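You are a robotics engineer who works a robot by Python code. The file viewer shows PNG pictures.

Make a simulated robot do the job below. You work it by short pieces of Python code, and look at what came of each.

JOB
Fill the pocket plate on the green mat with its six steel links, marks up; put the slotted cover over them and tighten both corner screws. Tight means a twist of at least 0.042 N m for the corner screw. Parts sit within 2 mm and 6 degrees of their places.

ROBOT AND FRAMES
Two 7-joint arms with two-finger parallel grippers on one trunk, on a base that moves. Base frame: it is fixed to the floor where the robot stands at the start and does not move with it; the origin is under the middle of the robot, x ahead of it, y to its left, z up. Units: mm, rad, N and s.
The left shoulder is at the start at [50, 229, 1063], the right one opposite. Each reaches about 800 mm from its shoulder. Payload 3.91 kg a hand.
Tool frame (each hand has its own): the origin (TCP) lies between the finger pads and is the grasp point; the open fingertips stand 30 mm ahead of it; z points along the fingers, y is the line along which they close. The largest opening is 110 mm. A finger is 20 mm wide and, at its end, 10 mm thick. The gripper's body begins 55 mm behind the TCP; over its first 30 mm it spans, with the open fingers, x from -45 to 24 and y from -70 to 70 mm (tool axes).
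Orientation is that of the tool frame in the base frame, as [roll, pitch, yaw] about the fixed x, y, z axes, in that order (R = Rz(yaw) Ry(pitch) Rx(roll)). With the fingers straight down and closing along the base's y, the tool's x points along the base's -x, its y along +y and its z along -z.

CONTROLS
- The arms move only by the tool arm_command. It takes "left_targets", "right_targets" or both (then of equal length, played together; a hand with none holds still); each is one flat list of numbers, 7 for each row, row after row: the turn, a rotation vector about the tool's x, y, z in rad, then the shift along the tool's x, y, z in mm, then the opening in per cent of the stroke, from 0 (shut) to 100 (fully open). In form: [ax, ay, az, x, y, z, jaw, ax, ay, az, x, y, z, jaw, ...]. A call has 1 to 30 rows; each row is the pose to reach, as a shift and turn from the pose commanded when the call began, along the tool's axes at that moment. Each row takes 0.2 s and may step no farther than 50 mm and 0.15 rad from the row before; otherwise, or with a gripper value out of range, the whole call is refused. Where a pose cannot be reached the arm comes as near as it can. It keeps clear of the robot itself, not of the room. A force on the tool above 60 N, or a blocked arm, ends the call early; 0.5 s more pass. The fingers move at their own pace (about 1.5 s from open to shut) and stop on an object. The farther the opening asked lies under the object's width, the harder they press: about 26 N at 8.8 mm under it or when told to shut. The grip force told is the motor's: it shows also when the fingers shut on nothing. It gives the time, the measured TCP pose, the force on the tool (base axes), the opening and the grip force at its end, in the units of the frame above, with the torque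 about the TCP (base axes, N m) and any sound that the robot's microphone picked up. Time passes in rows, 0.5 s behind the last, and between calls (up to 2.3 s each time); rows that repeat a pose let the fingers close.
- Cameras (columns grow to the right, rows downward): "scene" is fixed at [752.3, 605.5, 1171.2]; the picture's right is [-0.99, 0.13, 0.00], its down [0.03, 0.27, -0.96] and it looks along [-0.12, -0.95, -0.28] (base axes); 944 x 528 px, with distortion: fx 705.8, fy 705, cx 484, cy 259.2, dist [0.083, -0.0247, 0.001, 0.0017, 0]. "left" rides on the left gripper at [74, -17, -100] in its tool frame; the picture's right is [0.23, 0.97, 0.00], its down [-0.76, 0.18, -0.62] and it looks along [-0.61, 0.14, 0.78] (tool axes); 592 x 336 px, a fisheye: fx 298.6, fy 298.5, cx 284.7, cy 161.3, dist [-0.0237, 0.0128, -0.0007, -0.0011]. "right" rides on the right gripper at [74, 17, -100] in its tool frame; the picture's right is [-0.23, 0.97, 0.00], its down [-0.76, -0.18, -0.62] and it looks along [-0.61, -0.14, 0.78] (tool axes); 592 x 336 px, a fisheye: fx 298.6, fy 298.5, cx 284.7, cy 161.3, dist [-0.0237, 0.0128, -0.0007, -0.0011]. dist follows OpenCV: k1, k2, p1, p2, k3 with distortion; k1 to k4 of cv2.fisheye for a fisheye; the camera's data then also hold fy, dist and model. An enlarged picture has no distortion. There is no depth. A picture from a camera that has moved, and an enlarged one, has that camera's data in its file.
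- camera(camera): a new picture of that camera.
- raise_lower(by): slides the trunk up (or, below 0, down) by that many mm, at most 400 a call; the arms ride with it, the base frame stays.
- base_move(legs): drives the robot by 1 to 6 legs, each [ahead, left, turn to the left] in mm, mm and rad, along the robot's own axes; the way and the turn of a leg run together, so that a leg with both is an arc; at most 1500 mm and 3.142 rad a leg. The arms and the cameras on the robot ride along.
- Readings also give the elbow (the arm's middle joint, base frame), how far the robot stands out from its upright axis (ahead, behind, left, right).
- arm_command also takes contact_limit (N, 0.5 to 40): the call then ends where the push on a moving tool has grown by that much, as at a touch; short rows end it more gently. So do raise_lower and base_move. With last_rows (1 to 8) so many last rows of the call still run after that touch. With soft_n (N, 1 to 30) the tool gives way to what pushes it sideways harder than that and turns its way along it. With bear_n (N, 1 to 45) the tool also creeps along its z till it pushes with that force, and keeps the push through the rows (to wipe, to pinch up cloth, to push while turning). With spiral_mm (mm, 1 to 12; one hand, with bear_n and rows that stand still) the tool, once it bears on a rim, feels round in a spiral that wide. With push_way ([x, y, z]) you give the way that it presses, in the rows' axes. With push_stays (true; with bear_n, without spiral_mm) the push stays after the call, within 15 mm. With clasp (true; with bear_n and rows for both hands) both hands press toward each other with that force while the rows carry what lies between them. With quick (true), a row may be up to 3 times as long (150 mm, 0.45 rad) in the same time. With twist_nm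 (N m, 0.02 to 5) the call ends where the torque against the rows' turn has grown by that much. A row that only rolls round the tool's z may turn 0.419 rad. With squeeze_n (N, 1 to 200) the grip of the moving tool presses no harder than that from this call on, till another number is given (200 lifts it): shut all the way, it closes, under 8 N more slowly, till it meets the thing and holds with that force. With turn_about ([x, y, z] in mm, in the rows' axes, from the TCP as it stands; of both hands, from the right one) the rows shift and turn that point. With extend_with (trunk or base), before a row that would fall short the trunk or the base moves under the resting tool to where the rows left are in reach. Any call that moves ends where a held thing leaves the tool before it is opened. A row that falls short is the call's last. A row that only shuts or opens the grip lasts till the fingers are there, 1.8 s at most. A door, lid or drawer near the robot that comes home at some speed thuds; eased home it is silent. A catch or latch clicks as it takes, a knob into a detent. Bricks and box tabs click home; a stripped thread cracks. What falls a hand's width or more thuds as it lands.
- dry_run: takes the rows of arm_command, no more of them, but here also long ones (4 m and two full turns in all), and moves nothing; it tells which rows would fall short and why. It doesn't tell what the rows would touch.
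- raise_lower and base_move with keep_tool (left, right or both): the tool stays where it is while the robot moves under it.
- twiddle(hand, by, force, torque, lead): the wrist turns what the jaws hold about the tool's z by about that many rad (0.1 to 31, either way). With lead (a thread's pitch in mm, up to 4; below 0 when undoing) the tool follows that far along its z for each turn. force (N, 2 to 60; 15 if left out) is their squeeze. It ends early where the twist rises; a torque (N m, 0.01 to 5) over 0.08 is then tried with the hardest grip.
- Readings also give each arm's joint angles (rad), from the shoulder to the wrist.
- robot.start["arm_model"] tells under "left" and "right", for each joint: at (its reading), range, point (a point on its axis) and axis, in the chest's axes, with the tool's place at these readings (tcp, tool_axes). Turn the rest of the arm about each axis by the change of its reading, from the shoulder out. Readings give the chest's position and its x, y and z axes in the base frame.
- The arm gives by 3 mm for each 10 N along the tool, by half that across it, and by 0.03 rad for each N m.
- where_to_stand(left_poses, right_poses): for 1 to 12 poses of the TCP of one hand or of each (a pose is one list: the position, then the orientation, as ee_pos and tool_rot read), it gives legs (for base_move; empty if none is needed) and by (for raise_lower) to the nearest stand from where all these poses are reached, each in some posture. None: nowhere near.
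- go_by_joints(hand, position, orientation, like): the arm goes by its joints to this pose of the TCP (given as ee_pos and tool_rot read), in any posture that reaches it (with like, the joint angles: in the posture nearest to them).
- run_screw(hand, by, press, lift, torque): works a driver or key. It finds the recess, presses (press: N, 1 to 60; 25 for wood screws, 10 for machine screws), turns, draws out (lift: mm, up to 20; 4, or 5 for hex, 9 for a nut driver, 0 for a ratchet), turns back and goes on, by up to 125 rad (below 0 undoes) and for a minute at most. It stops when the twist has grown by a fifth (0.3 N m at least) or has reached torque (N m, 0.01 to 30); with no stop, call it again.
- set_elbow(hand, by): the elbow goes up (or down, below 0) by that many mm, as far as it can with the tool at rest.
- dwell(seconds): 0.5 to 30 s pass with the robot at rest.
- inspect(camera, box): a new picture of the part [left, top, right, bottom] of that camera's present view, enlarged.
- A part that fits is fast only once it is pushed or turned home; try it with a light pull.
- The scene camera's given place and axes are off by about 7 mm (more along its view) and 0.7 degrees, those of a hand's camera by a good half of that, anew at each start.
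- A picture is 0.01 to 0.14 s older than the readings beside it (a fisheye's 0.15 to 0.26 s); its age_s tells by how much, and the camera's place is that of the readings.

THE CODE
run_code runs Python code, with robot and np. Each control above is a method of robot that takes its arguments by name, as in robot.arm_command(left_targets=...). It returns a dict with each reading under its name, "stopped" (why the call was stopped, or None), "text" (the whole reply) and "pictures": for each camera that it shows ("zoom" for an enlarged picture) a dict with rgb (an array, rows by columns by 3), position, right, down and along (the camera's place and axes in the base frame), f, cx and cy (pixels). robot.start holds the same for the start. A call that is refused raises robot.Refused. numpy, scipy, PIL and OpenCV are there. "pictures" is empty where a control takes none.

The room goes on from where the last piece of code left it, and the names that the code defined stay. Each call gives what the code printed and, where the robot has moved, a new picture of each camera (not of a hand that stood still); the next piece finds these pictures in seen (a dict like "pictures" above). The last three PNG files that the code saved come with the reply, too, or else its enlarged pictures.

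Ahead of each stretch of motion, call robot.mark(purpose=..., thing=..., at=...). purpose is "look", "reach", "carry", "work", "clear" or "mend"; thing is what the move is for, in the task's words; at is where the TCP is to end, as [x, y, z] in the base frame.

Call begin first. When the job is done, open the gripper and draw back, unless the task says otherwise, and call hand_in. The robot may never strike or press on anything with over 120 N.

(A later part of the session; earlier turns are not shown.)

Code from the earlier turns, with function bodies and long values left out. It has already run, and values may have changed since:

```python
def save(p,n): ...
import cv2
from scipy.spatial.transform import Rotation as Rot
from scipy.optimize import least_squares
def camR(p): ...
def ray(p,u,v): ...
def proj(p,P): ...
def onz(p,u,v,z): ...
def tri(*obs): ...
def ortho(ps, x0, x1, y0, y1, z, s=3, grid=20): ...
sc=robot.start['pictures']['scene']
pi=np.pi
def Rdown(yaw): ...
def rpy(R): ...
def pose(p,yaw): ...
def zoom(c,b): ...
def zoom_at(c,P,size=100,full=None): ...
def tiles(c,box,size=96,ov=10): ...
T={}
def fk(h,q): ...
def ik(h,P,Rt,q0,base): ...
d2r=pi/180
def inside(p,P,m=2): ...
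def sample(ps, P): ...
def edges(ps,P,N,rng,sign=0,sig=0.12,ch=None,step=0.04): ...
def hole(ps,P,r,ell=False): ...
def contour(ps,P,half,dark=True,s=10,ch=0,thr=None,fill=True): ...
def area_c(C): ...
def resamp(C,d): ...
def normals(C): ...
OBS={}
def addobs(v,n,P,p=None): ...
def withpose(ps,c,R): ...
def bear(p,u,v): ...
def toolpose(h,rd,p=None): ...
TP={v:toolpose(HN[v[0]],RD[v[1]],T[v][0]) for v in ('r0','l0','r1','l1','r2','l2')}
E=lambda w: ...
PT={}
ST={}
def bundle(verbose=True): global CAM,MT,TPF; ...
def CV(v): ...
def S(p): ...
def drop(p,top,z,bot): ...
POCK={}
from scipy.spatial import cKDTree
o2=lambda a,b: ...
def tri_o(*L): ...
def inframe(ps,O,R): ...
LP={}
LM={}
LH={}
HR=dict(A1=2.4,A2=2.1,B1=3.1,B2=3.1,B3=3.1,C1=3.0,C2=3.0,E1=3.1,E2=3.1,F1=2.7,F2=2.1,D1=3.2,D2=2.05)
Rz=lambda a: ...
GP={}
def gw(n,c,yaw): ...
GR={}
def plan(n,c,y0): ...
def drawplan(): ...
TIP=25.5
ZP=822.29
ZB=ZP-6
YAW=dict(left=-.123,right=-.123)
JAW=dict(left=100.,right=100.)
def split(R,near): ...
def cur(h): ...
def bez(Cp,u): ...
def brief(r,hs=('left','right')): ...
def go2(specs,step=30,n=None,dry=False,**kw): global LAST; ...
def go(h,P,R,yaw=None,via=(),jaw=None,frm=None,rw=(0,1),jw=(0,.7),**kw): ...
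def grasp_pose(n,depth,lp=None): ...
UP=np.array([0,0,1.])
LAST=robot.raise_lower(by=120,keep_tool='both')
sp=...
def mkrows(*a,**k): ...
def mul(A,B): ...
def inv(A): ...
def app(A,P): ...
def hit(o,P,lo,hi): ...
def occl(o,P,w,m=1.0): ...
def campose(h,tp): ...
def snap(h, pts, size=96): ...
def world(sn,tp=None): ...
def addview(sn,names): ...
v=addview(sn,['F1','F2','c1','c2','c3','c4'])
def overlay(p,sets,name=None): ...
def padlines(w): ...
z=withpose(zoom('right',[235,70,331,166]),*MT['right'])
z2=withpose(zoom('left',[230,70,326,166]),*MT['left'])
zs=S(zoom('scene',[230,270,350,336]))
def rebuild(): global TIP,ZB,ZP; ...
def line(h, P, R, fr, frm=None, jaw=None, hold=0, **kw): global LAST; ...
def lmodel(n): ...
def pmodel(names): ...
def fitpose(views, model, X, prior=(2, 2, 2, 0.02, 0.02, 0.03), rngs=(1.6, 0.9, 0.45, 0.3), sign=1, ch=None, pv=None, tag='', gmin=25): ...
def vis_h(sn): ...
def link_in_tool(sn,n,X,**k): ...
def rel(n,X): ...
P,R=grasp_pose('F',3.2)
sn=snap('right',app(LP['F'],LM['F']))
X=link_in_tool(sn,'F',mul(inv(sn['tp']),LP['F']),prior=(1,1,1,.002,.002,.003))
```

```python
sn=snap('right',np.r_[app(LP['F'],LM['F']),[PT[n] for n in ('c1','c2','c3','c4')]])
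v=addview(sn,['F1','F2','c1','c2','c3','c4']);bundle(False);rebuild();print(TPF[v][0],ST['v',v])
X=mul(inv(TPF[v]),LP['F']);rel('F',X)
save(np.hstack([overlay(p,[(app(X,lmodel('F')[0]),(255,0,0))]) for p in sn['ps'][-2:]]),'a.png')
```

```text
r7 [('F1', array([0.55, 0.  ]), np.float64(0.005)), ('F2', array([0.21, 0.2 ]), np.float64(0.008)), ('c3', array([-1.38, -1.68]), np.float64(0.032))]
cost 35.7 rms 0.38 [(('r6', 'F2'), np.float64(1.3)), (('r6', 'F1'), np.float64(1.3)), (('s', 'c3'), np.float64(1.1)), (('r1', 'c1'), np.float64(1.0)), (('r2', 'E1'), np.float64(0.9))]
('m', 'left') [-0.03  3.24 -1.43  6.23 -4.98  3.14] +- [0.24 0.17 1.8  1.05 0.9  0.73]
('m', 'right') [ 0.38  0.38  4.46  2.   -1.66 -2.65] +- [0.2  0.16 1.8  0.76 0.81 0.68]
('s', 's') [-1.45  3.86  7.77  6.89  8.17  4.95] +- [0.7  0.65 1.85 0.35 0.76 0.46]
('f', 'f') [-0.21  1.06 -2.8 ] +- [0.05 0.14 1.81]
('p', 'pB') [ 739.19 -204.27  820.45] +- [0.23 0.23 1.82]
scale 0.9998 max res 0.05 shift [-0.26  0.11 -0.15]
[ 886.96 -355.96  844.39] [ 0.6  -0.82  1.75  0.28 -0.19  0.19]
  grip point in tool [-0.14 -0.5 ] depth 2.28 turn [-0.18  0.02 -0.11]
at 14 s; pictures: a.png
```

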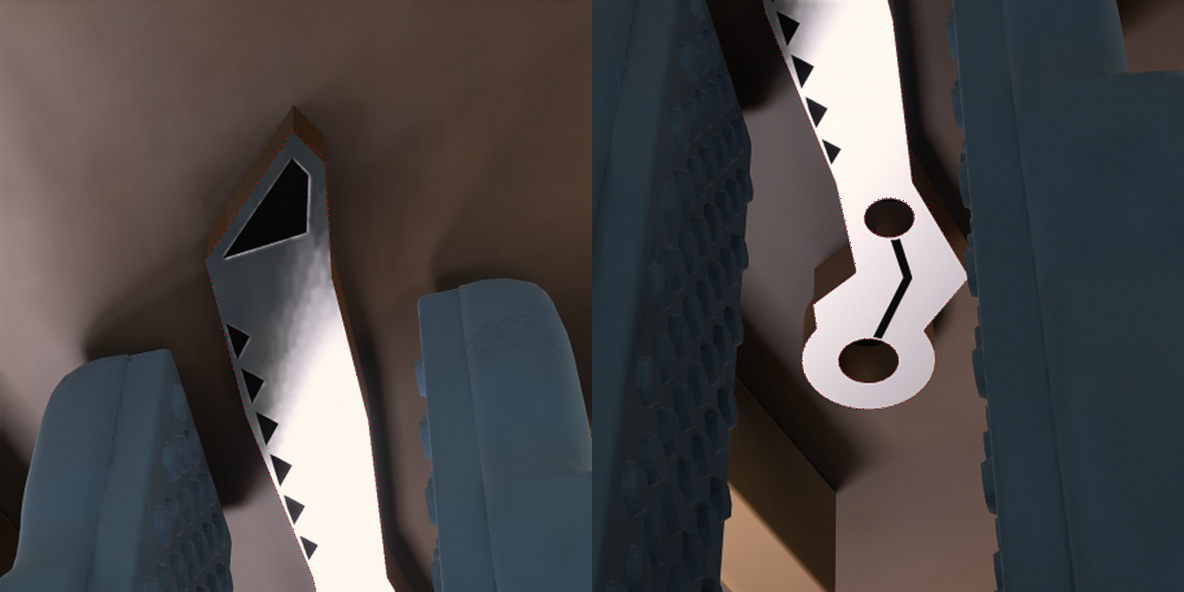

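```python
zs2=S(zoom('scene',[230,270,350,336]))
tpl=zs['rgb'][150:225,400:520];m=cv2.matchTemplate(zs2['rgb'],tpl,cv2.TM_CCOEFF_NORMED);_,mx,_,loc=cv2.minMaxLoc(m);print(mx,loc[0]-400,loc[1]-150)
q=np.array([-5,-25,2.]);print(proj(zs2,app(TPF['r7'],q))-proj(zs2,app(TPF['r6'],q)),TPF['r7'][0]-TPF['r6'][0])
print(fk('right',[1.164, 0.522, -1.388, 1.29, -1.901, 1.449, 1.063])[0]-fk('right',[1.208, 0.536, -1.37, 1.326, -1.874, 1.504, 1.07])[0])
overlay(zs2,[(app(TPF[v],padlines(18.4)),(255,0,0))],'b.png')
for k in TP:print(k,ST['v',k])
```

```text
0.9438377022743225 22 159
[ 21.05 149.89] [ -1.49  -1.11 -27.86]
[ -1.93  -0.33 -29.64]
r0 [ 0.87  0.06 -0.72 -0.53 -0.35 -0.  ]
l0 [-0.15 -0.    0.31 -0.04  0.03 -0.01]
r1 [-0.04 -0.31 -0.29  0.28  0.64 -0.32]
l1 [-0.46  0.26 -0.12 -0.15  0.48 -0.59]
r2 [ 0.2   0.07  0.08 -0.36 -0.23  0.48]
l2 [-0.57  0.33  0.36  0.5  -0.32 -0.21]
r6 [-0.33  0.29 -0.95 -0.66  0.38 -0.03]
r7 [ 0.6  -0.82  1.75  0.28 -0.19  0.19]
at 14 s; pictures: b.png
```

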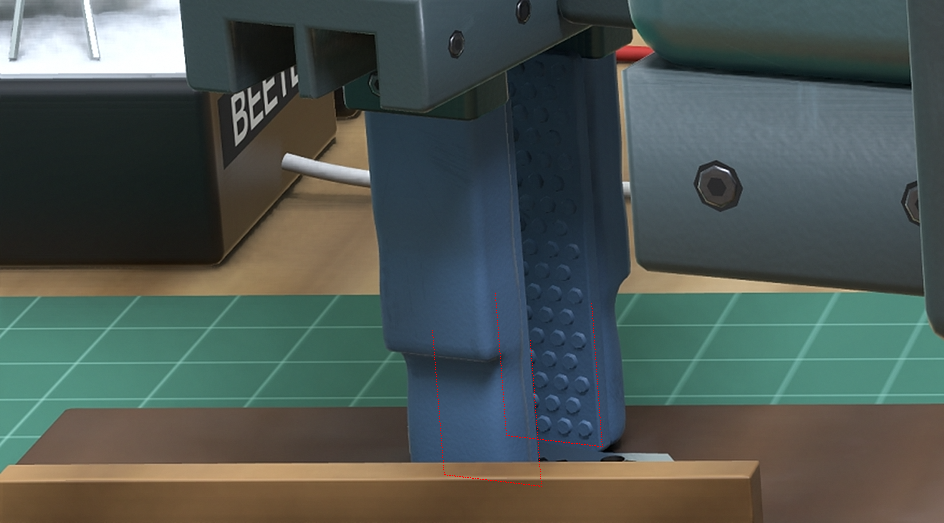

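```python
X=mul(inv(TPF[v]),LP['F'])
for b in ([240,120,336,216],[215,140,311,236],[270,105,366,201],[200,60,360,220],[260,150,320,210],[150,30,430,310]):
    z0=zoom('right',b);z=withpose(z0,*campose('right',TPF[v]))
    a1=hole([z],PT['F1'],2.7);a2=hole([z],PT['F2'],2.1)
    print(b,z0['position'],z0['f'],z0['cx'],z0['cy'],z0['age_s'],a1[0]-PT['F1'],a2[0]-PT['F2'],round(a1[1],3),round(a2[1],3),round(np.linalg.norm(a1[0]-a2[0]),3))
print(np.linalg.norm(PT['F1']-PT['F2']))
for vv in ('r1','r2','l1','l2','r6','r7'):
    ps=CV(vv);a1=hole(ps,PT['F1'],2.7);a2=hole(ps,PT['F2'],2.1);print(vv,a1[0]-PT['F1'],a2[0]-PT['F2'],round(a1[1],3),round(a2[1],3),round(np.linalg.norm(a1[0]-a2[0]),3))
ps=withpose(tiles('right',[0,90,200,270]),*campose('right',TPF[v]))
save(np.hstack([ortho(q,900,1000,-290,-180,PT['c3'][2],4,10) for q in (ps,CV('r6'),CV('r2'))]),'a.png')
```

```text
[240, 120, 336, 216] [ 945.6 -401.9  943. ] 1802.8 275.3 253.5 0.223 [ 0.07 -0.    0.  ] [-0.01  0.02  0.  ] 2.718 2.114 16.558
[215, 140, 311, 236] [ 945.6 -401.9  943. ] 1771.5 431.5 128.8 0.223 [0.09 0.   0.  ] [-0.    0.03  0.  ] 2.718 2.114 16.545
[270, 105, 366, 201] [ 945.6 -401.9  943. ] 1773.8 89.0 347.7 0.223 [0.05 0.01 0.  ] [-0.03  0.02  0.  ] 2.719 2.114 16.566
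[200, 60, 360, 220] [ 945.6 -401.9  943. ] 1030.4 314.2 378.0 0.223 [ 0.16 -0.02  0.  ] [ 0.06 -0.    0.  ] 2.704 2.092 16.543
[260, 150, 320, 210] [ 945.6 -401.9  943. ] 2208.4 255.8 154.7 0.223 [ 0.06 -0.01  0.  ] [-0.02  0.    0.  ] 2.721 2.117 16.557
[150, 30, 430, 310] [ 945.6 -401.9  943. ] 523.1 282.4 274.0 0.223 [ 0.19 -0.01  0.  ] [0.12 0.01 0.  ] 2.661 2.057 16.559
16.627766731587855
r1 [ 0.07 -0.    0.  ] [-0.01 -0.01  0.  ] 2.689 2.078 16.574
r2 [-0.   -0.01  0.  ] [-0.04 -0.02  0.  ] 2.701 2.089 16.608
l1 [0.05 0.02 0.  ] [-0.13  0.03  0.  ] 2.513 1.925 16.486
l2 [0.02 0.02 0.  ] [-0.07  0.06  0.  ] 2.592 1.973 16.532
r6 [0.07 0.04 0.  ] [0.   0.04 0.  ] 2.716 2.109 16.576
r7 [ 0.04 -0.    0.  ] [-0.04  0.01  0.  ] 2.72 2.117 16.561
at 14 s; pictures: a.png
```

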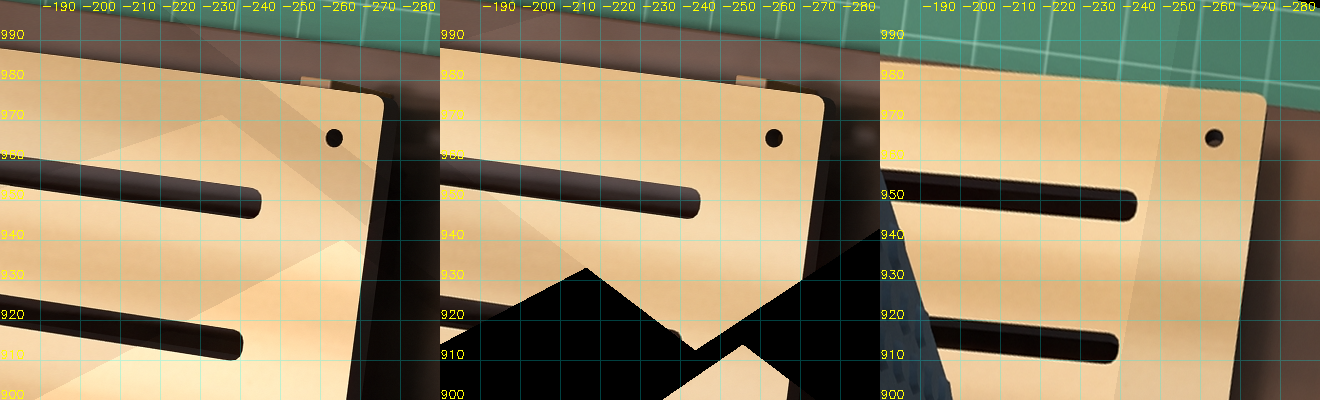

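```python
def grip(h,w,n=1,**kw):
    global LAST
    JAW[h]=w/1.1;LAST=robot.arm_command(**{h+'_targets':[0,0,0,0,0,0,JAW[h]]*n},**kw);brief(LAST,[h]);return LAST
grip('right',0,squeeze_n=12)
sn=snap('right',np.r_[app(LP['F'],LM['F']),[PT[n] for n in ('c1','c2','c3','c4')]])
ps=world(sn,TPF[v])
for n in ('c3','c4','c1','F1','F2'):print(n,hole(ps,PT[n],HR.get(n,2.25))[0]-PT[n])
X=link_in_tool(sn,'F',mul(inv(TPF[v]),LP['F']),prior=(1,1,1,.002,.002,.03));rel('F',X)
save(np.hstack([overlay(p,[(app(X,lmodel('F')[0]),(255,0,0))]) for p in sn['ps'][-2:]]),'a.png')
zs3=S(zoom('scene',[230,270,350,336]));m=cv2.matchTemplate(zs3['rgb'],zs2['rgb'][10:90,200:470],cv2.TM_CCOEFF_NORMED);print(cv2.minMaxLoc(m))
```

```text
t 15.1 stopped: None chest z 1182.2
  right [887.1, -355.1, 842.1] yaw -204.75 tilt [ 0.16 -0.01] F [-0.7, -0.1, 0.5] M [0.0, 0.01, 0.02] w 8.2 18.1 q [1.164, 0.522, -1.388, 1.29, -1.901, 1.449, 1.063] el [635.0, -515.6, 1073.3]
c3 [0.22 0.07 0.  ]
numpy/_core/fromnumeric.py:3860: RuntimeWarning: Mean of empty slice.
  return _methods._mean(a, axis=axis, dtype=dtype,
numpy/_core/_methods.py:144: RuntimeWarning: invalid value encountered in scalar divide
  ret = ret.dtype.type(ret / rcount)
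c4 [0. 0. 0.]
c1 [0. 0. 0.]
F1 [-1.17  0.86  0.  ]
F2 [-1.46 -0.01  0.  ]
  fit F [108] of 320 med 0.025 inl 0.98 d [-0.4  -0.11  1.28] [ 0.01  0.01 -0.73] bias 0.01
  grip point in tool [-0.47 -0.09] depth 3.56 turn [-0.18  0.01  0.62]
(-0.5137178897857666, 0.9837649464607239, (8, 8), (200, 10))
at 15 s; pictures: scene, right, a.png
```

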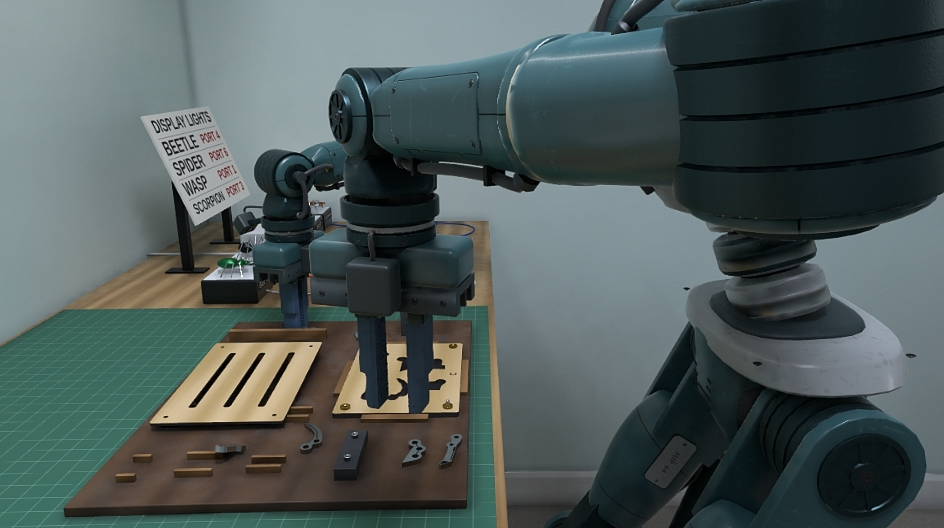

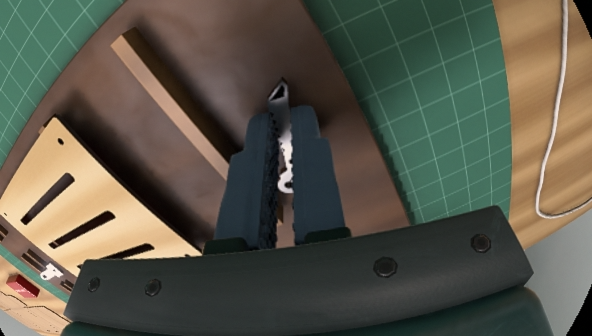

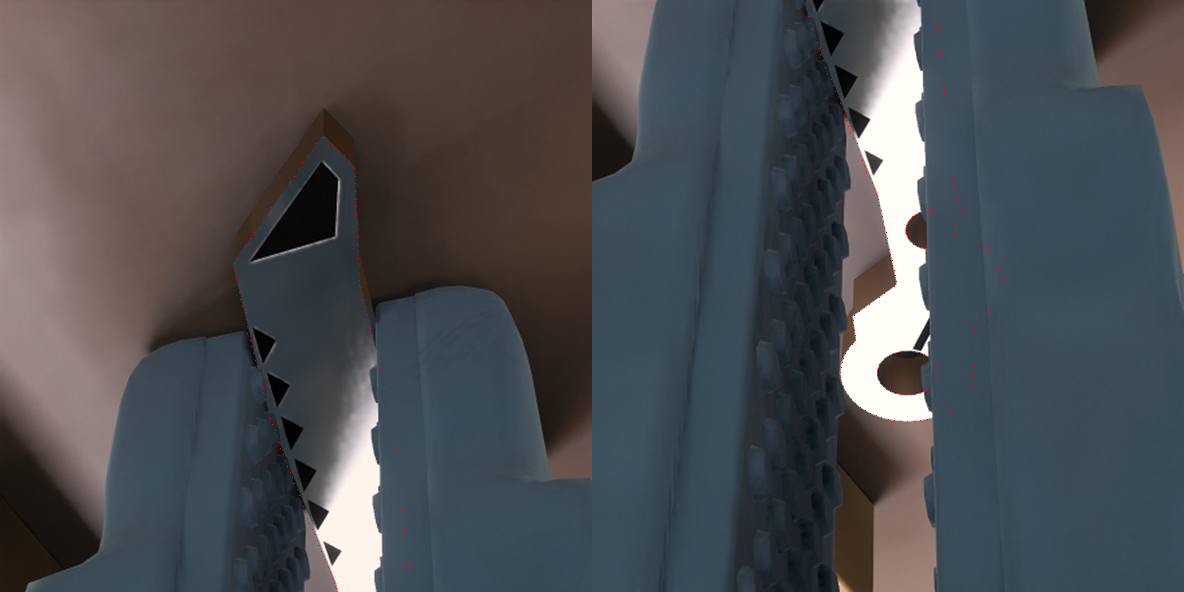

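```python
def dropview(v):
    for k in [k for k in OBS if k[0]==v]:del OBS[k]
dropview('r7');Xc=mul(inv(MT['right']),X);bundle(False);rebuild();X=mul(MT['right'],Xc);rel('F',X)
def mkrows(h,n,P,R,yaw=None,via=(),jaw=None,frm=None,rw=(0,1),jw=(0,.7)):
    P0,R0=frm or cur(h);y0,t0=split(R0,YAW[h]);y1,t1=split(R,y0 if yaw is None else yaw)
    k=np.arange(n)+.5;m=min(3,n/2);w=np.minimum(1,np.minimum(k/m,np.maximum(n-1-k,.004)/m));u=np.cumsum(w)/w.sum()
    uu=np.linspace(0,1,200);B=bez([P0,*via,P],uu);L=np.r_[0,np.cumsum(np.linalg.norm(np.diff(B,axis=0),axis=1)+1e-9)]
    Ps=bez([P0,*via,P],np.interp(u,L/L[-1],uu));a=np.clip((u-rw[0])/(rw[1]-rw[0]),0,1)
    j1=JAW[h] if jaw is None else jaw/1.1;rows=[];Rs=[R0];prev=np.zeros(3)
    for i in range(n):
        Ri=E(t0+(t1-t0)*a[i])@Rdown(y0+(y1-y0)*a[i]);Rs.append(Ri);w=Rot.from_matrix(R0.T@Ri).as_rotvec();m=np.linalg.norm(w)
        if m>1e-6 and np.linalg.norm(w*(1-2*pi/m)-prev)<np.linalg.norm(w-prev):w=w*(1-2*pi/m)
        prev=w;rows.append(np.r_[w,R0.T@(Ps[i]-P0),j1 if u[i]>jw[0] else JAW[h]])
    dp=np.linalg.norm(np.diff(np.r_[[P0],Ps],axis=0),axis=1).max();dr=max(Rot.from_matrix(A.T@B).magnitude() for A,B in zip(Rs,Rs[1:]))
    rows=np.array(rows);dr=max(dr,np.linalg.norm(np.diff(rows[:,:3],axis=0),axis=1).max())
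    return rows,dp,dr,y1,j1
def place_pose(n,X,up):
    return mul((GP[n][0]+UP*up,GP[n][1]),inv(X))
def locate(h,names,extra=None):
    pts=np.concatenate([POCK[k][::10] for k in names]+([extra] if extra is not None else []))
    sn=snap(h,pts);return sn
def plate_fit(sn,names,mask=None):
    h=sn['h'];vis=vis_h(sn)
    if mask is not None:
        def vis(Q):
            ok=vis_h(sn)(Q)
            for n,X in mask:
                Xi=inv(X);o=app(Xi,MT[h][0]);q=app(Xi,Q);kd=cKDTree(LM[n][:,:2]);N=normals(LM[n])
                for z in (0,-2.5,-5):
                    p=o+(q-o)*((z-o[2])/(q[:,2]-o[2]))[:,None];d,j=kd.query(p[:,:2]);ok&=(d>2)&(((p-LM[n][j])*N[j]).sum(1)>0)
            return ok
    return inv(fitpose([(sn['ps'],vis)],pmodel(names),inv(sn['tp']),prior=(1.5,1.5,1.5,.002,.002,.003),rngs=(2.2,1,.5,.3),tag='plate',gmin=80))
def report(n,W):
    d=W[0]-GP[n][0];w=Rot.from_matrix(W[1]@GP[n][1].T).as_rotvec()/d2r
    B=app(W,LM[n]-5*UP);G=app(GP[n],LM[n]-5*UP)
    print('  link',n,'off',d,'rot',w,'max side err %.2f'%np.linalg.norm((B-G)[:,:2],axis=1).max(),'bottom above plate %.2f..%.2f'%(B[:,2].min()-ZP,B[:,2].max()-ZP))
FREE=list('ABCDEF')
def check(h,n,X,prior=(.5,.5,.15,.004,.004,.02),scene=True):
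    sn=locate(h,FREE,app(mul(cur(h),X),LM[n][::5]))
    X=link_in_tool(sn,n,X,prior=prior,rngs=(.9,.45,.3));rel(n,X)
    tp=plate_fit(sn,FREE,[(n,X)]);W=mul(tp,X);report(n,W)
    z=withpose(zoom_at(h,W[0],140),*campose(h,tp))
    sets=[(app(W,lmodel(n)[0]),(255,0,0)),(pmodel(FREE)[0],(0,255,0))]
    overlay(z,sets,'a.png')
    if scene:overlay(S(zoom_at('scene',W[0],80,S(sc))),sets,'b.png')
    return X,tp
P,R=place_pose('F',X,6.5);P0=cur('right')[0]
robot.mark(purpose='carry',thing='long serrated steel link',at=place_pose('F',X,1.8)[0].tolist())
go('right',P,R,yaw=-96*d2r,via=[P0+UP*85,P+UP*70],rw=(.1,.92))
X,tp=check('right','F',X)
```

```text
cost 26.5 rms 0.36 [(('r1', 'c1'), np.float64(0.9)), (('l2', 'c2'), np.float64(0.9)), (('r2', 'E1'), np.float64(0.9)), (('s', 'c3'), np.float64(0.8)), (('r6', 'F2'), np.float64(0.8))]
('m', 'left') [-0.06  3.26 -1.36  5.68 -5.11  3.17] +- [0.24 0.17 1.81 1.06 0.91 0.73]
('m', 'right') [ 0.3   0.35  4.58  1.55 -1.58 -2.39] +- [0.2  0.16 1.81 0.77 0.83 0.68]
('s', 's') [-1.17  4.01  8.2   6.7   8.24  5.13] +- [0.71 0.69 1.86 0.36 0.77 0.47]
('f', 'f') [-0.22  0.97 -2.95] +- [0.05 0.14 1.82]
('p', 'pB') [ 739.42 -204.36  820.6 ] +- [0.26 0.24 1.83]
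scale 1.0002 max res 0.08 shift [ 0.26 -0.11  0.15]
  grip point in tool [-0.6  -0.13] depth 3.33 turn [-0.18 -0.02  0.63]
t 19.2 stopped: None chest z 1182.2
  right [774.1, -203.3, 852.0] yaw -95.72 tilt [-0.44  0.25] F [0.0, 0.5, 0.2] M [-0.01, -0.03, 0.0] w 8.1 18.5 q [1.22, 0.379, -1.597, 1.719, -1.918, 1.477, -0.23] el [661.2, -476.7, 1078.0]
  fit F [64] of 320 med 0.015 inl 0.91 d [-0.07 -0.02  0.01] [ 0.01  0.02 -0.08] bias 0.01
  grip point in tool [-0.66 -0.06] depth 3.33 turn [-0.18 -0.04  0.7 ]
  fit plate [405] of 623 med 0.029 inl 1.00 d [-0.5   0.28 -2.25] [ 0.07 -0.1  -0.06] bias 0.03
  link F off [ 0.17 -0.8   8.47] rot [-0.63  0.19  0.01] max side err 0.87 bottom above plate 5.06..5.83
at 19 s; pictures: scene, right, a.png, b.png
```

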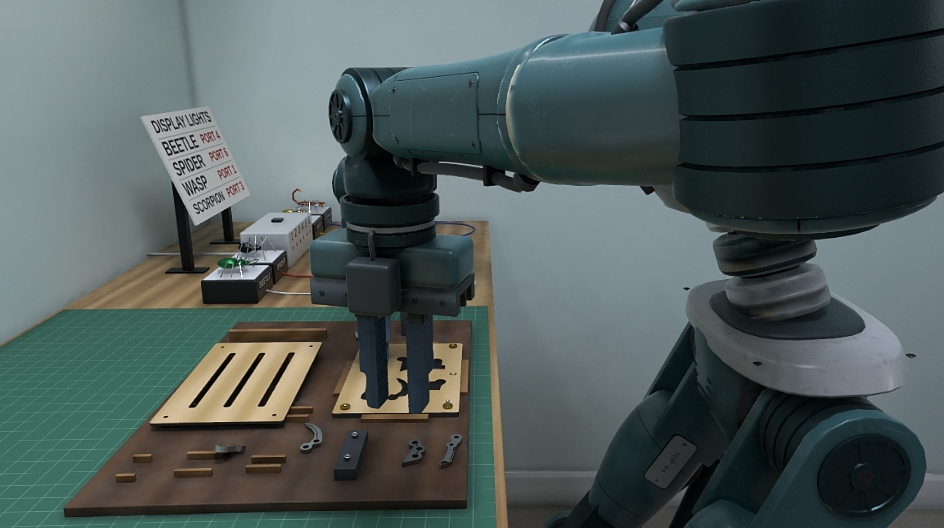

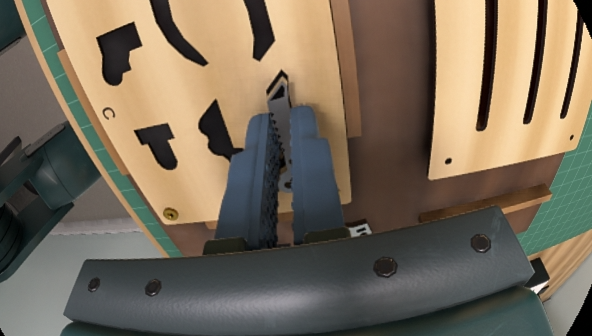

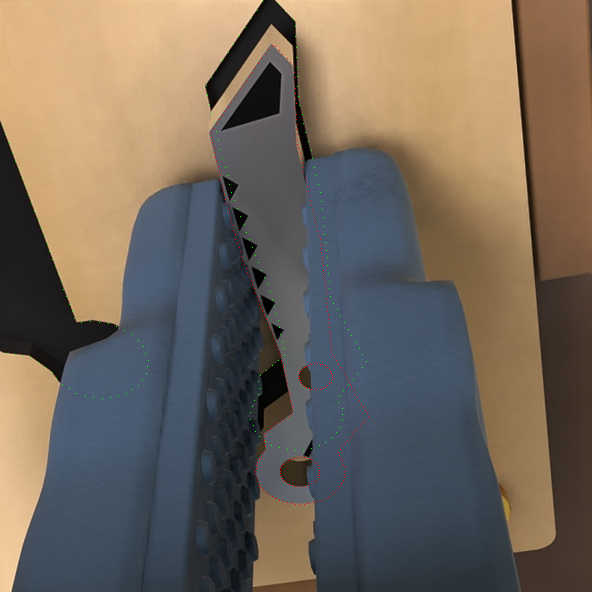

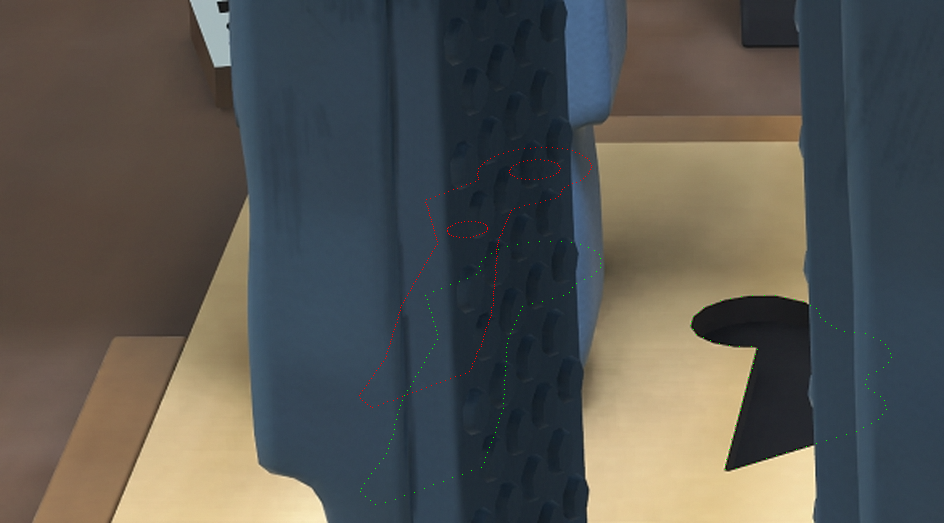

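```python
P,R=place_pose('F',X,5);print(P,tp[0])
line('right',P,R,[.6,1],frm=tp,hold=2)
X,tp=check('right','F',X,scene=False);print(tp[0])
```

```text
[ 774.69 -203.12  851.32] [ 774.94 -203.65  854.67]
t 20.1 stopped: None chest z 1182.2
  right [775.0, -202.5, 849.8] yaw -95.72 tilt [0.35 0.06] F [-0.5, -0.5, 0.2] M [0.01, 0.0, 0.01] w 8.1 17.5 q [1.211, 0.384, -1.595, 1.719, -1.922, 1.461, -0.236] el [661.0, -475.7, 1077.1]
  fit F [80] of 320 med 0.022 inl 0.94 d [ 0.01 -0.    0.01] [ 0.   -0.    0.12] bias 0.00
  grip point in tool [-0.64 -0.09] depth 3.35 turn [-0.17 -0.03  0.59]
  fit plate [389] of 623 med 0.030 inl 1.00 d [-0.79  0.22  0.1 ] [ 0.08 -0.1  -0.01] bias 0.03
  link F off [0.72 0.01 3.54] rot [0.19 0.03 0.09] max side err 0.76 bottom above plate 0.44..0.64
[ 775.44 -203.2   849.87]
at 20 s; pictures: scene, a.png
```

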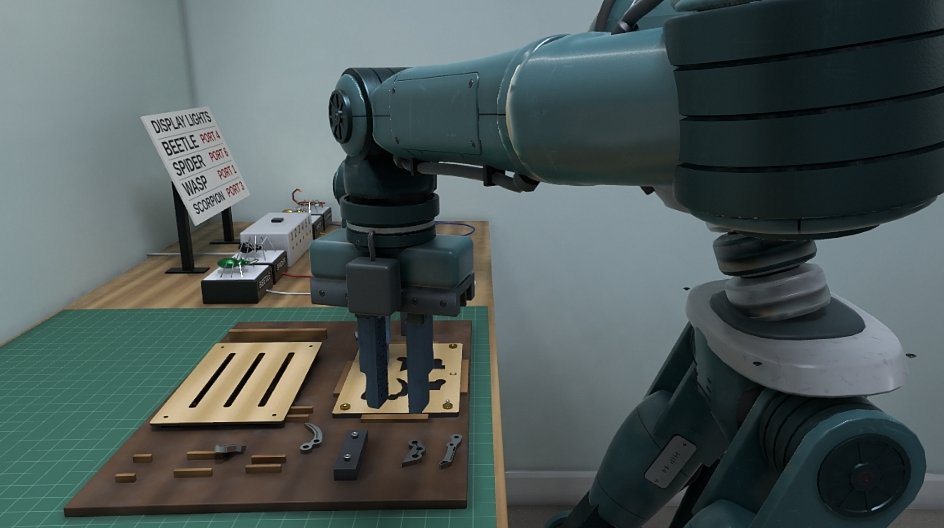

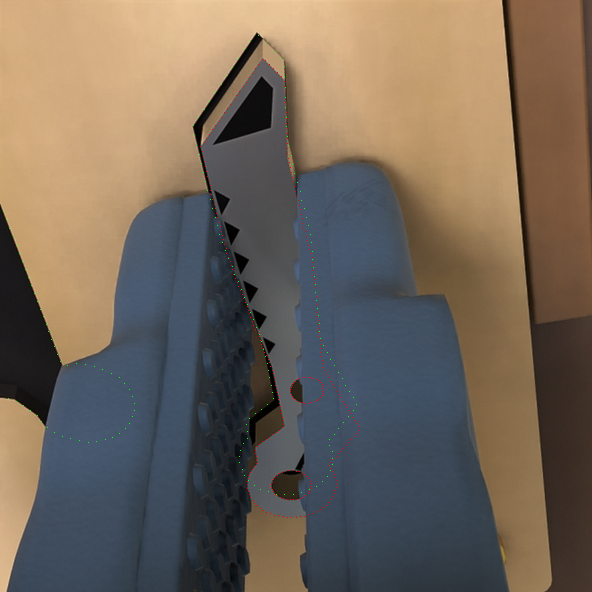

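```python
def side_err(n,X,tp):
    B=app(mul(tp,X),LM[n]-5*UP);G=app(GP[n],LM[n]-5*UP);return np.linalg.norm((B-G)[:,:2],axis=1).max()
def shift_to(h,n,X,tp,up,fr=(1,),hold=2,**kw):
    W=mul(tp,X);dy=-Rot.from_matrix(W[1]@GP[n][1].T).as_rotvec()[2]
    if abs(dy)<.0025:dy=0
    P,R=mul((GP[n][0]+UP*up,Rz(dy)@W[1]),inv(X));return line(h,P,R,fr,frm=tp,hold=hold,**kw)
shift_to('right','F',X,tp,3.5)
X,tp=check('right','F',X,scene=False)
if side_err('F',X,tp)<.35:
    shift_to('right','F',X,tp,1.7,fr=(.5,1),contact_limit=3)
    X,tp=check('right','F',X,scene=False)
```

```text
t 20.8 stopped: None chest z 1182.2
  right [773.2, -202.5, 849.9] yaw -95.83 tilt [ 0.34 -0.06] F [-0.2, -0.3, -0.7] M [0.02, 0.01, 0.02] w 8.1 18.1 q [1.211, 0.387, -1.597, 1.724, -1.923, 1.461, -0.234] el [657.9, -481.2, 1078.0]
  fit F [73] of 320 med 0.026 inl 0.93 d [ 0.01 -0.03  0.01] [ 0.02  0.03 -0.06] bias 0.01
  grip point in tool [-0.62 -0.05] depth 3.35 turn [-0.16 -0.07  0.64]
  fit plate [386] of 623 med 0.030 inl 1.00 d [-1.01  0.78  0.64] [ 0.03 -0.12 -0.04] bias 0.03
  link F off [-0.33 -0.86  3.58] rot [0.17 0.05 0.01] max side err 0.91 bottom above plate 0.50..0.68
at 21 s; pictures: scene, a.png
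```

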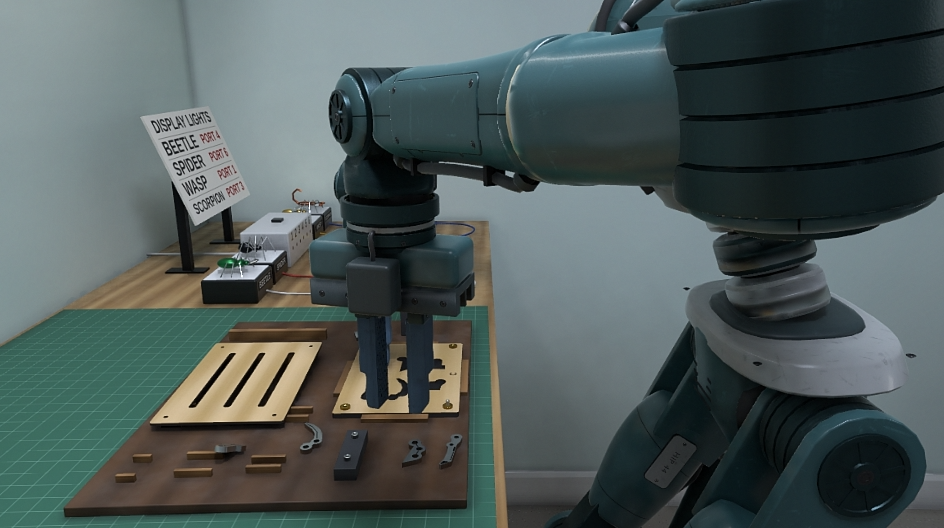

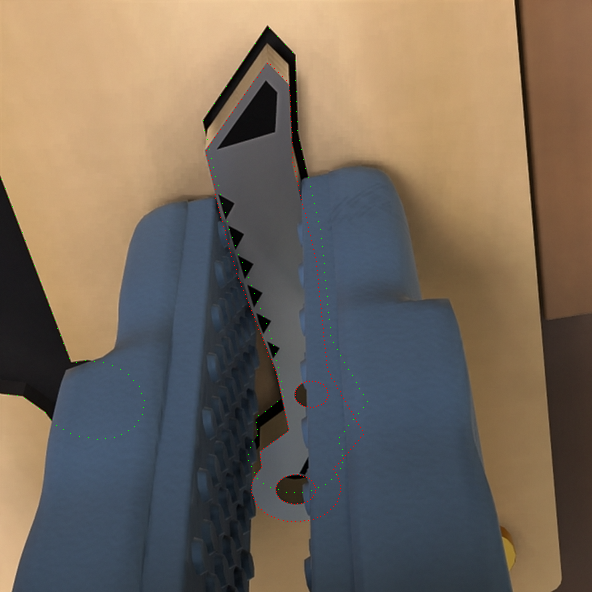

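```python
shift_to('right','F',X,tp,2.4,fr=(.55,1),hold=3)
X,tp=check('right','F',X,scene=False)
```

```text
t 21.9 stopped: None chest z 1182.2
  right [774.4, -202.5, 849.0] yaw -95.83 tilt [ 0.34 -0.06] F [0.9, 0.5, -1.0] M [0.01, -0.01, -0.04] w 8.1 18.1 q [1.21, 0.384, -1.599, 1.721, -1.925, 1.459, -0.234] el [662.6, -479.0, 1077.4]
  fit F [75] of 320 med 0.022 inl 0.95 d [ 0.02 -0.02  0.02] [0.04 0.06 0.06] bias 0.02
  grip point in tool [-0.59 -0.06] depth 3.35 turn [-0.15 -0.13  0.58]
  fit plate [387] of 623 med 0.027 inl 1.00 d [-0.04 -0.19 -0.29] [ 0.06 -0.13  0.  ] bias 0.03
  link F off [-0.33  0.16  2.44] rot [0.11 0.04 0.07] max side err 0.42 bottom above plate -0.61..-0.49
at 22 s; pictures: scene, a.png
```

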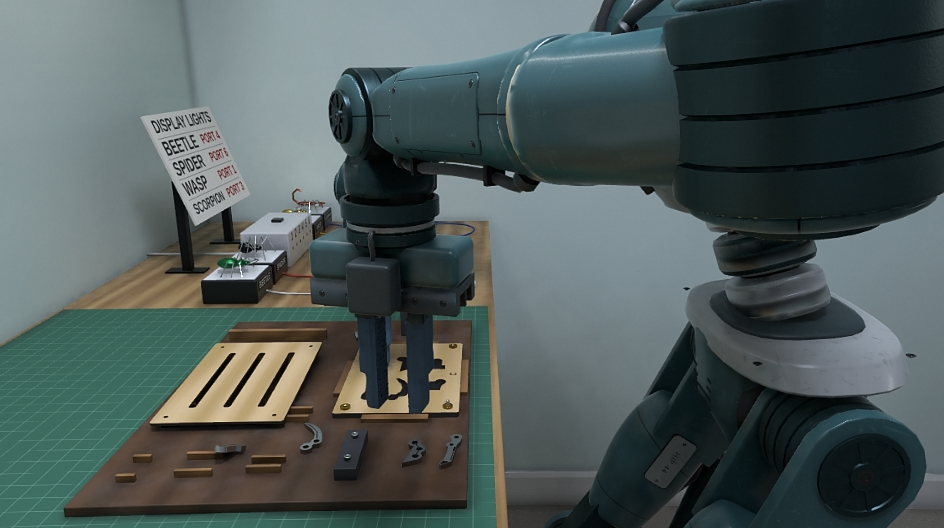

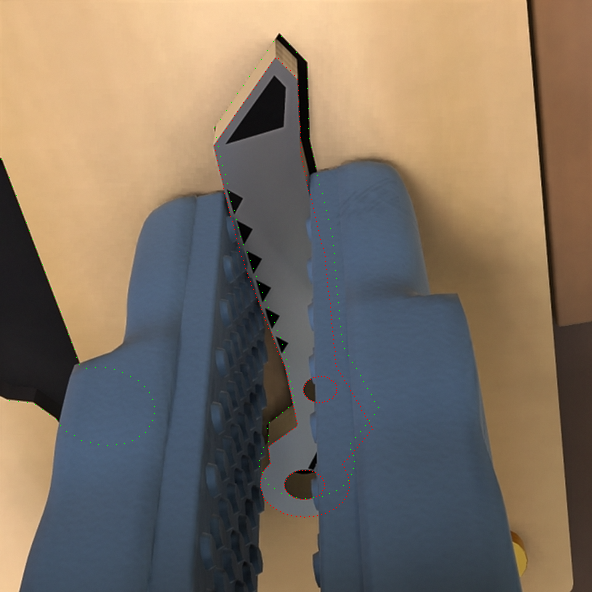

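```python
shift_to('right','F',X,tp,1.55,fr=(1,),hold=1)
robot.mark(purpose='clear',thing='long serrated steel link',at=cur('right')[0].tolist())
grip('right',16,n=2)
def seated(h,n):
    sn=locate(h,FREE,app(GP[n],LM[n][::5]));tp=plate_fit(sn,FREE,[(n,mul(inv(sn['tp']),GP[n]))])
    X=fitpose([(sn['ps'],vis_h(sn))],lmodel(n),mul(inv(tp),GP[n]),prior=(.5,.5,.7,.01,.01,.02),rngs=(.8,.45,.3),sign=0,tag=n);W=mul(tp,X);report(n,W)
    overlay(withpose(zoom_at(h,W[0],140),*campose(h,tp)),[(app(W,lmodel(n)[0]),(255,0,0)),(pmodel(FREE)[0],(0,255,0))],'a.png');return tp
tp=seated('right','F')
```

```text
t 22.9 stopped: None chest z 1182.2
  right [774.2, -202.8, 848.0] yaw -95.83 tilt [ 0.34 -0.06] F [-0.3, -1.5, 2.4] M [-0.09, -0.09, -0.01] w 8.2 18.1 q [1.208, 0.382, -1.599, 1.717, -1.927, 1.457, -0.234] el [658.1, -478.1, 1076.6]
t 23.8 stopped: None chest z 1182.2
  right [773.6, -201.6, 848.0] yaw -95.89 tilt [ 0.11 -0.05] F [0.5, -0.3, 3.4] M [-0.03, -0.02, -0.01] w 15.0 0.1 q [1.208, 0.38, -1.6, 1.719, -1.929, 1.459, -0.23] el [661.9, -479.8, 1076.0]
  fit plate [386] of 623 med 0.027 inl 1.00 d [-1.08  0.13  0.03] [ 0.01 -0.06 -0.14] bias 0.03
  fit F [215] of 320 med 0.064 inl 0.75 d [ 0.01 -0.33 -0.52] [-0.01 -0.   -1.02] bias 0.00
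  link F off [ 0.37  0.1  -0.52] rot [ 0.01 -0.01 -1.02] max side err 0.98 bottom above plate -3.52..-3.51
at 24 s; pictures: scene, right, a.png
```

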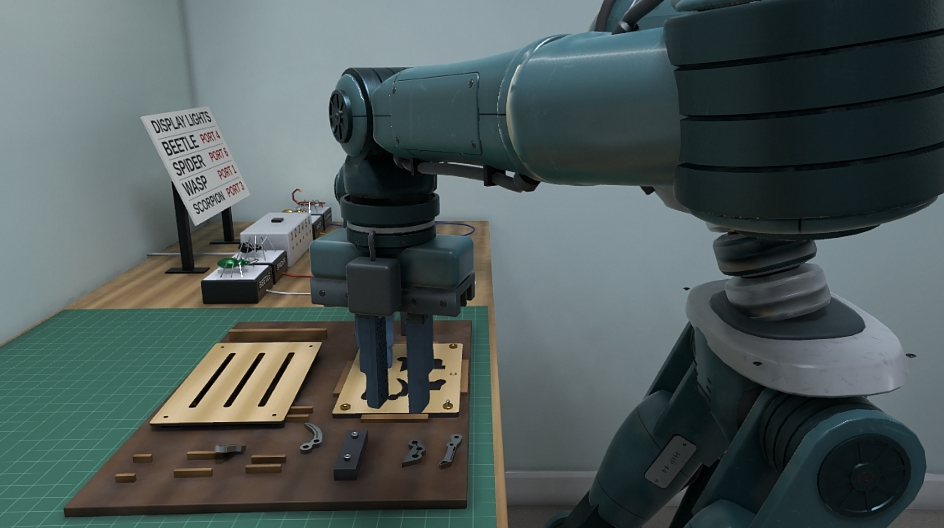

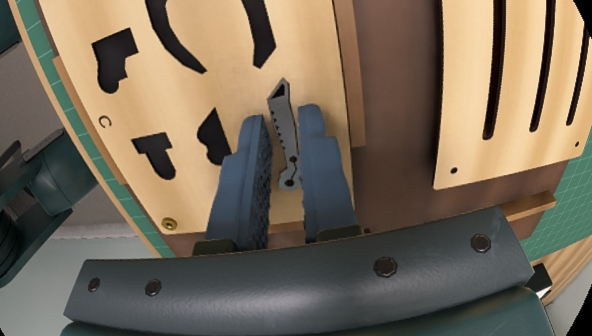

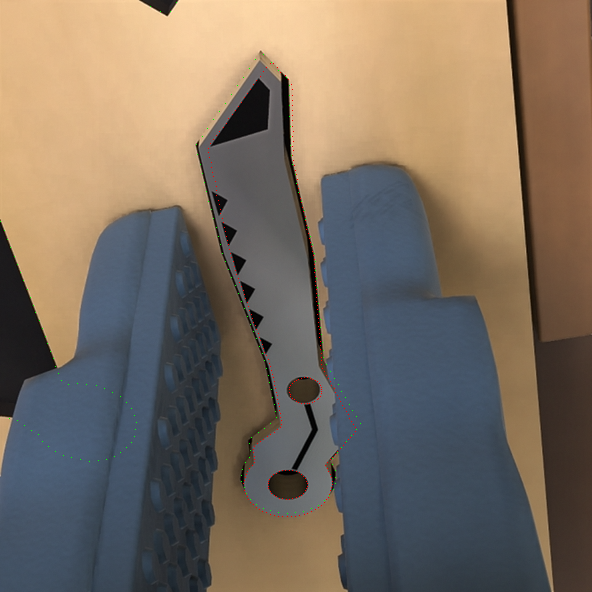

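```python
FREE.remove('F')
_mk2=mkrows
DRV=np.array([724.1,-326.8]);
def drv_clear(h,P0,R0,rows):
    zs=np.arange(860,950,4.);D=np.c_[np.tile(DRV,(len(zs),1)),zs];best=1e9;sg=1 if h=='right' else -1
    boxes=[([-46,-71,-105],[30,71,-53]),([-45,-45,-230],[45,45,-105]),([55,17*sg-20,-160],[105,17*sg+20,-88]),([-12,-40,-55],[12,40,30])]
    for r in rows:
        q=(D-(P0+R0@r[3:6]))@(R0@E(r[:3]))
        for lo,hi in boxes:best=min(best,np.linalg.norm(np.maximum(0,np.maximum(lo-q,q-hi)),axis=1).min()-12)
    return best
CLR={}
def mkrows(h,n,P,R,frm=None,**k):
    frm=frm or cur(h);rows,dp,dr,y1,j1=_mk2(h,max(n-1,2),P,R,frm=frm,**k);rows=np.r_[rows,rows[-1:]]
    CLR[h]=drv_clear(h,*frm,rows)
    if dp<=50 and dr<=.15:assert CLR[h]>8,('driver',CLR)
    return rows,dp,dr,y1,j1
def hover_fit(h,n,**k):
    sn=snap(h,app(LP[n],LM[n][::3]));X=link_in_tool(sn,n,mul(inv(sn['tp']),LP[n]),prior=(1,1,.8,.0015,.0015,.005),rngs=(2.2,1,.5,.3),**k);rel(n,X)
    overlay(withpose(zoom_at(h,LP[n][0],140),*MT[h]),[(app(X,lmodel(n)[0]),(255,0,0))],'a.png')
    return X,mul(LP[n],inv(X))
P,R=grasp_pose('E',-7);P0=cur('right')[0]
robot.mark(purpose='reach',thing='stepped steel link',at=grasp_pose('E',2.4)[0].tolist())
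go('right',P,R,yaw=GR['E'][1],via=[P0+UP*70,P+UP*55],jaw=33,jw=(.1,1),rw=(.12,.92));print(CLR)
X,tp=hover_fit('right','E')
```

```text
t 27.3 stopped: None chest z 1181.9
  right [805.4, -314.6, 852.9] yaw -171.41 tilt [0.13 0.14] F [-0.2, -1.3, -0.1] M [0.02, -0.02, 0.02] w 33.6 0.1 q [1.15, 0.637, -1.459, 1.703, -1.92, 1.477, 0.791] el [614.6, -542.0, 1076.9]
{'right': np.float64(22.922961109423483)}
  fit E [238] of 238 med 0.029 inl 1.00 d [-1.44 -0.67  0.59] [0.01 0.02 0.16] bias 0.03
  grip point in tool [-0.81 -1.26] depth -6.15 turn [-0.15  0.1   0.11]
at 27 s; pictures: scene, right, a.png
```

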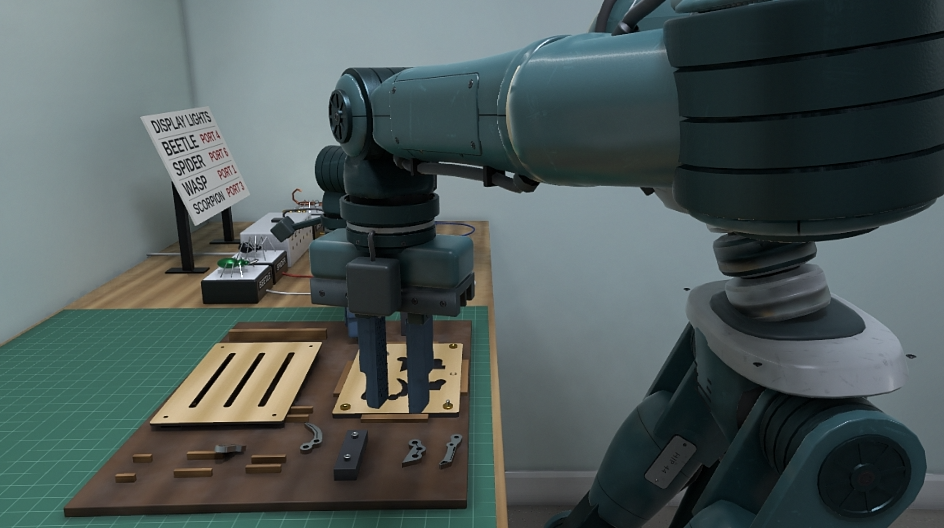

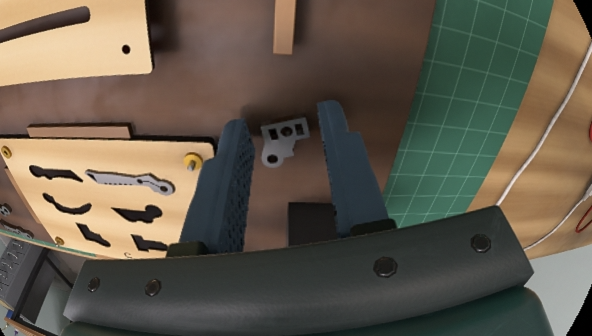

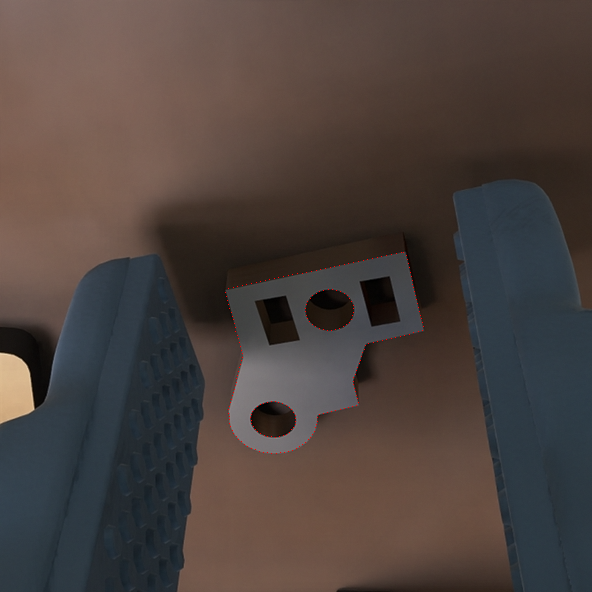

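```python
def calib(h,names):
    sn=snap(h,np.concatenate([POCK[n[1]][::10] if n[0]=='p' else PT[n][None] for n in names]))
    raw=sn['tp'];fr=[n[1] for n in names if n[0]=='p']
    if fr: sn['tp']=plate_fit(sn,fr)
    v=addview(sn,names);TP[v]=raw;bundle(False);rebuild();print(ST['v',v]);return TPF[v]
tp=calib('right',['pA','pC','pE','c2','E1','E2']);rel('E',mul(inv(tp),LP['E']))
def pick(h,n,tp,depth=2.4,sq=12):
    P,R=grasp_pose(n,depth)
    if Rot.from_matrix(R@tp[1].T).magnitude()<.006:R=tp[1]
    line(h,P,R,[.3,.65,.9,1],frm=tp,contact_limit=4)
    assert LAST['stopped'] is None
    grip(h,0,n=2,squeeze_n=sq)
    sn=snap(h,app(LP[n],LM[n][::3]));X=link_in_tool(sn,n,mul(inv((P,sn['tp'][1])),LP[n]),prior=(1,1,.4,.002,.002,.04),rngs=(1.8,1,.5,.3));rel(n,X)
    overlay(withpose(zoom_at(h,LP[n][0],140),*MT[h]),[(app(X,lmodel(n)[0]),(255,0,0))],'a.png');return X
X=pick('right','E',tp)
```

```text
fit plate [287] of 316 med 0.025 inl 1.00 d [-1.45 -0.58  0.6 ] [-0.09  0.04 -0.03] bias 0.01
r8 [('pA', array([0.01, 0.04]), np.float64(0.01)), ('pC', array([-0.01, -0.07]), np.float64(0.03)), ('c2', array([0.14, 0.03]), np.float64(0.009)), ('E1', array([ 0.26, -0.1 ]), np.float64(0.014)), ('E2', array([ 0.29, -0.07]), np.float64(0.014))]
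cost 30.7 rms 0.36 [(('r2', 'E1'), np.float64(1.0)), (('r1', 'c1'), np.float64(0.9)), (('l2', 'c2'), np.float64(0.9)), (('l1', 'F2'), np.float64(0.8)), (('s', 'c3'), np.float64(0.8))]
('m', 'left') [ 0.05  3.29 -1.41  5.71 -5.46  3.23] +- [0.24 0.17 1.81 1.05 0.9  0.73]
('m', 'right') [ 0.38  0.43  4.55  1.59 -2.05 -2.33] +- [0.2  0.14 1.81 0.73 0.75 0.66]
('s', 's') [-1.34  3.54  8.16  6.77  8.36  5.35] +- [0.7  0.66 1.85 0.35 0.76 0.45]
('f', 'f') [-0.21  1.05 -2.82] +- [0.05 0.14 1.82]
('p', 'pB') [ 739.18 -204.5   820.79] +- [0.24 0.22 1.83]
scale 0.9997 max res 0.07 shift [-0.24 -0.17  0.2 ]
[ 0.91  0.54 -0.63  0.3   0.   -0.26]
  grip point in tool [-0.58 -1.17] depth -5.78 turn [-0.19  0.12  0.27]
t 28.4 stopped: None chest z 1181.9
  right [804.1, -312.8, 844.8] yaw -171.75 tilt [0.2  0.09] F [0.0, -0.3, -0.5] M [0.0, 0.02, -0.02] w 33.6 0.1 q [1.138, 0.63, -1.464, 1.695, -1.932, 1.463, 0.798] el [612.2, -542.7, 1076.8]
t 29.5 stopped: None chest z 1181.9
  right [804.2, -312.4, 843.9] yaw -171.81 tilt [ 0.02 -0.35] F [-0.1, -0.4, -0.3] M [-0.01, 0.03, 0.01] w 22.9 9.7 q [1.136, 0.634, -1.466, 1.698, -1.941, 1.459, 0.801] el [613.0, -543.8, 1073.2]
  fit E [167] of 238 med 0.035 inl 1.00 d [-0.35  0.1   0.31] [0.02 0.02 0.11] bias 0.02
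  grip point in tool [-0.45 -0.16] depth 2.71 turn [-0.02 -0.33 -0.27]
at 30 s; pictures: scene, right, a.png
```

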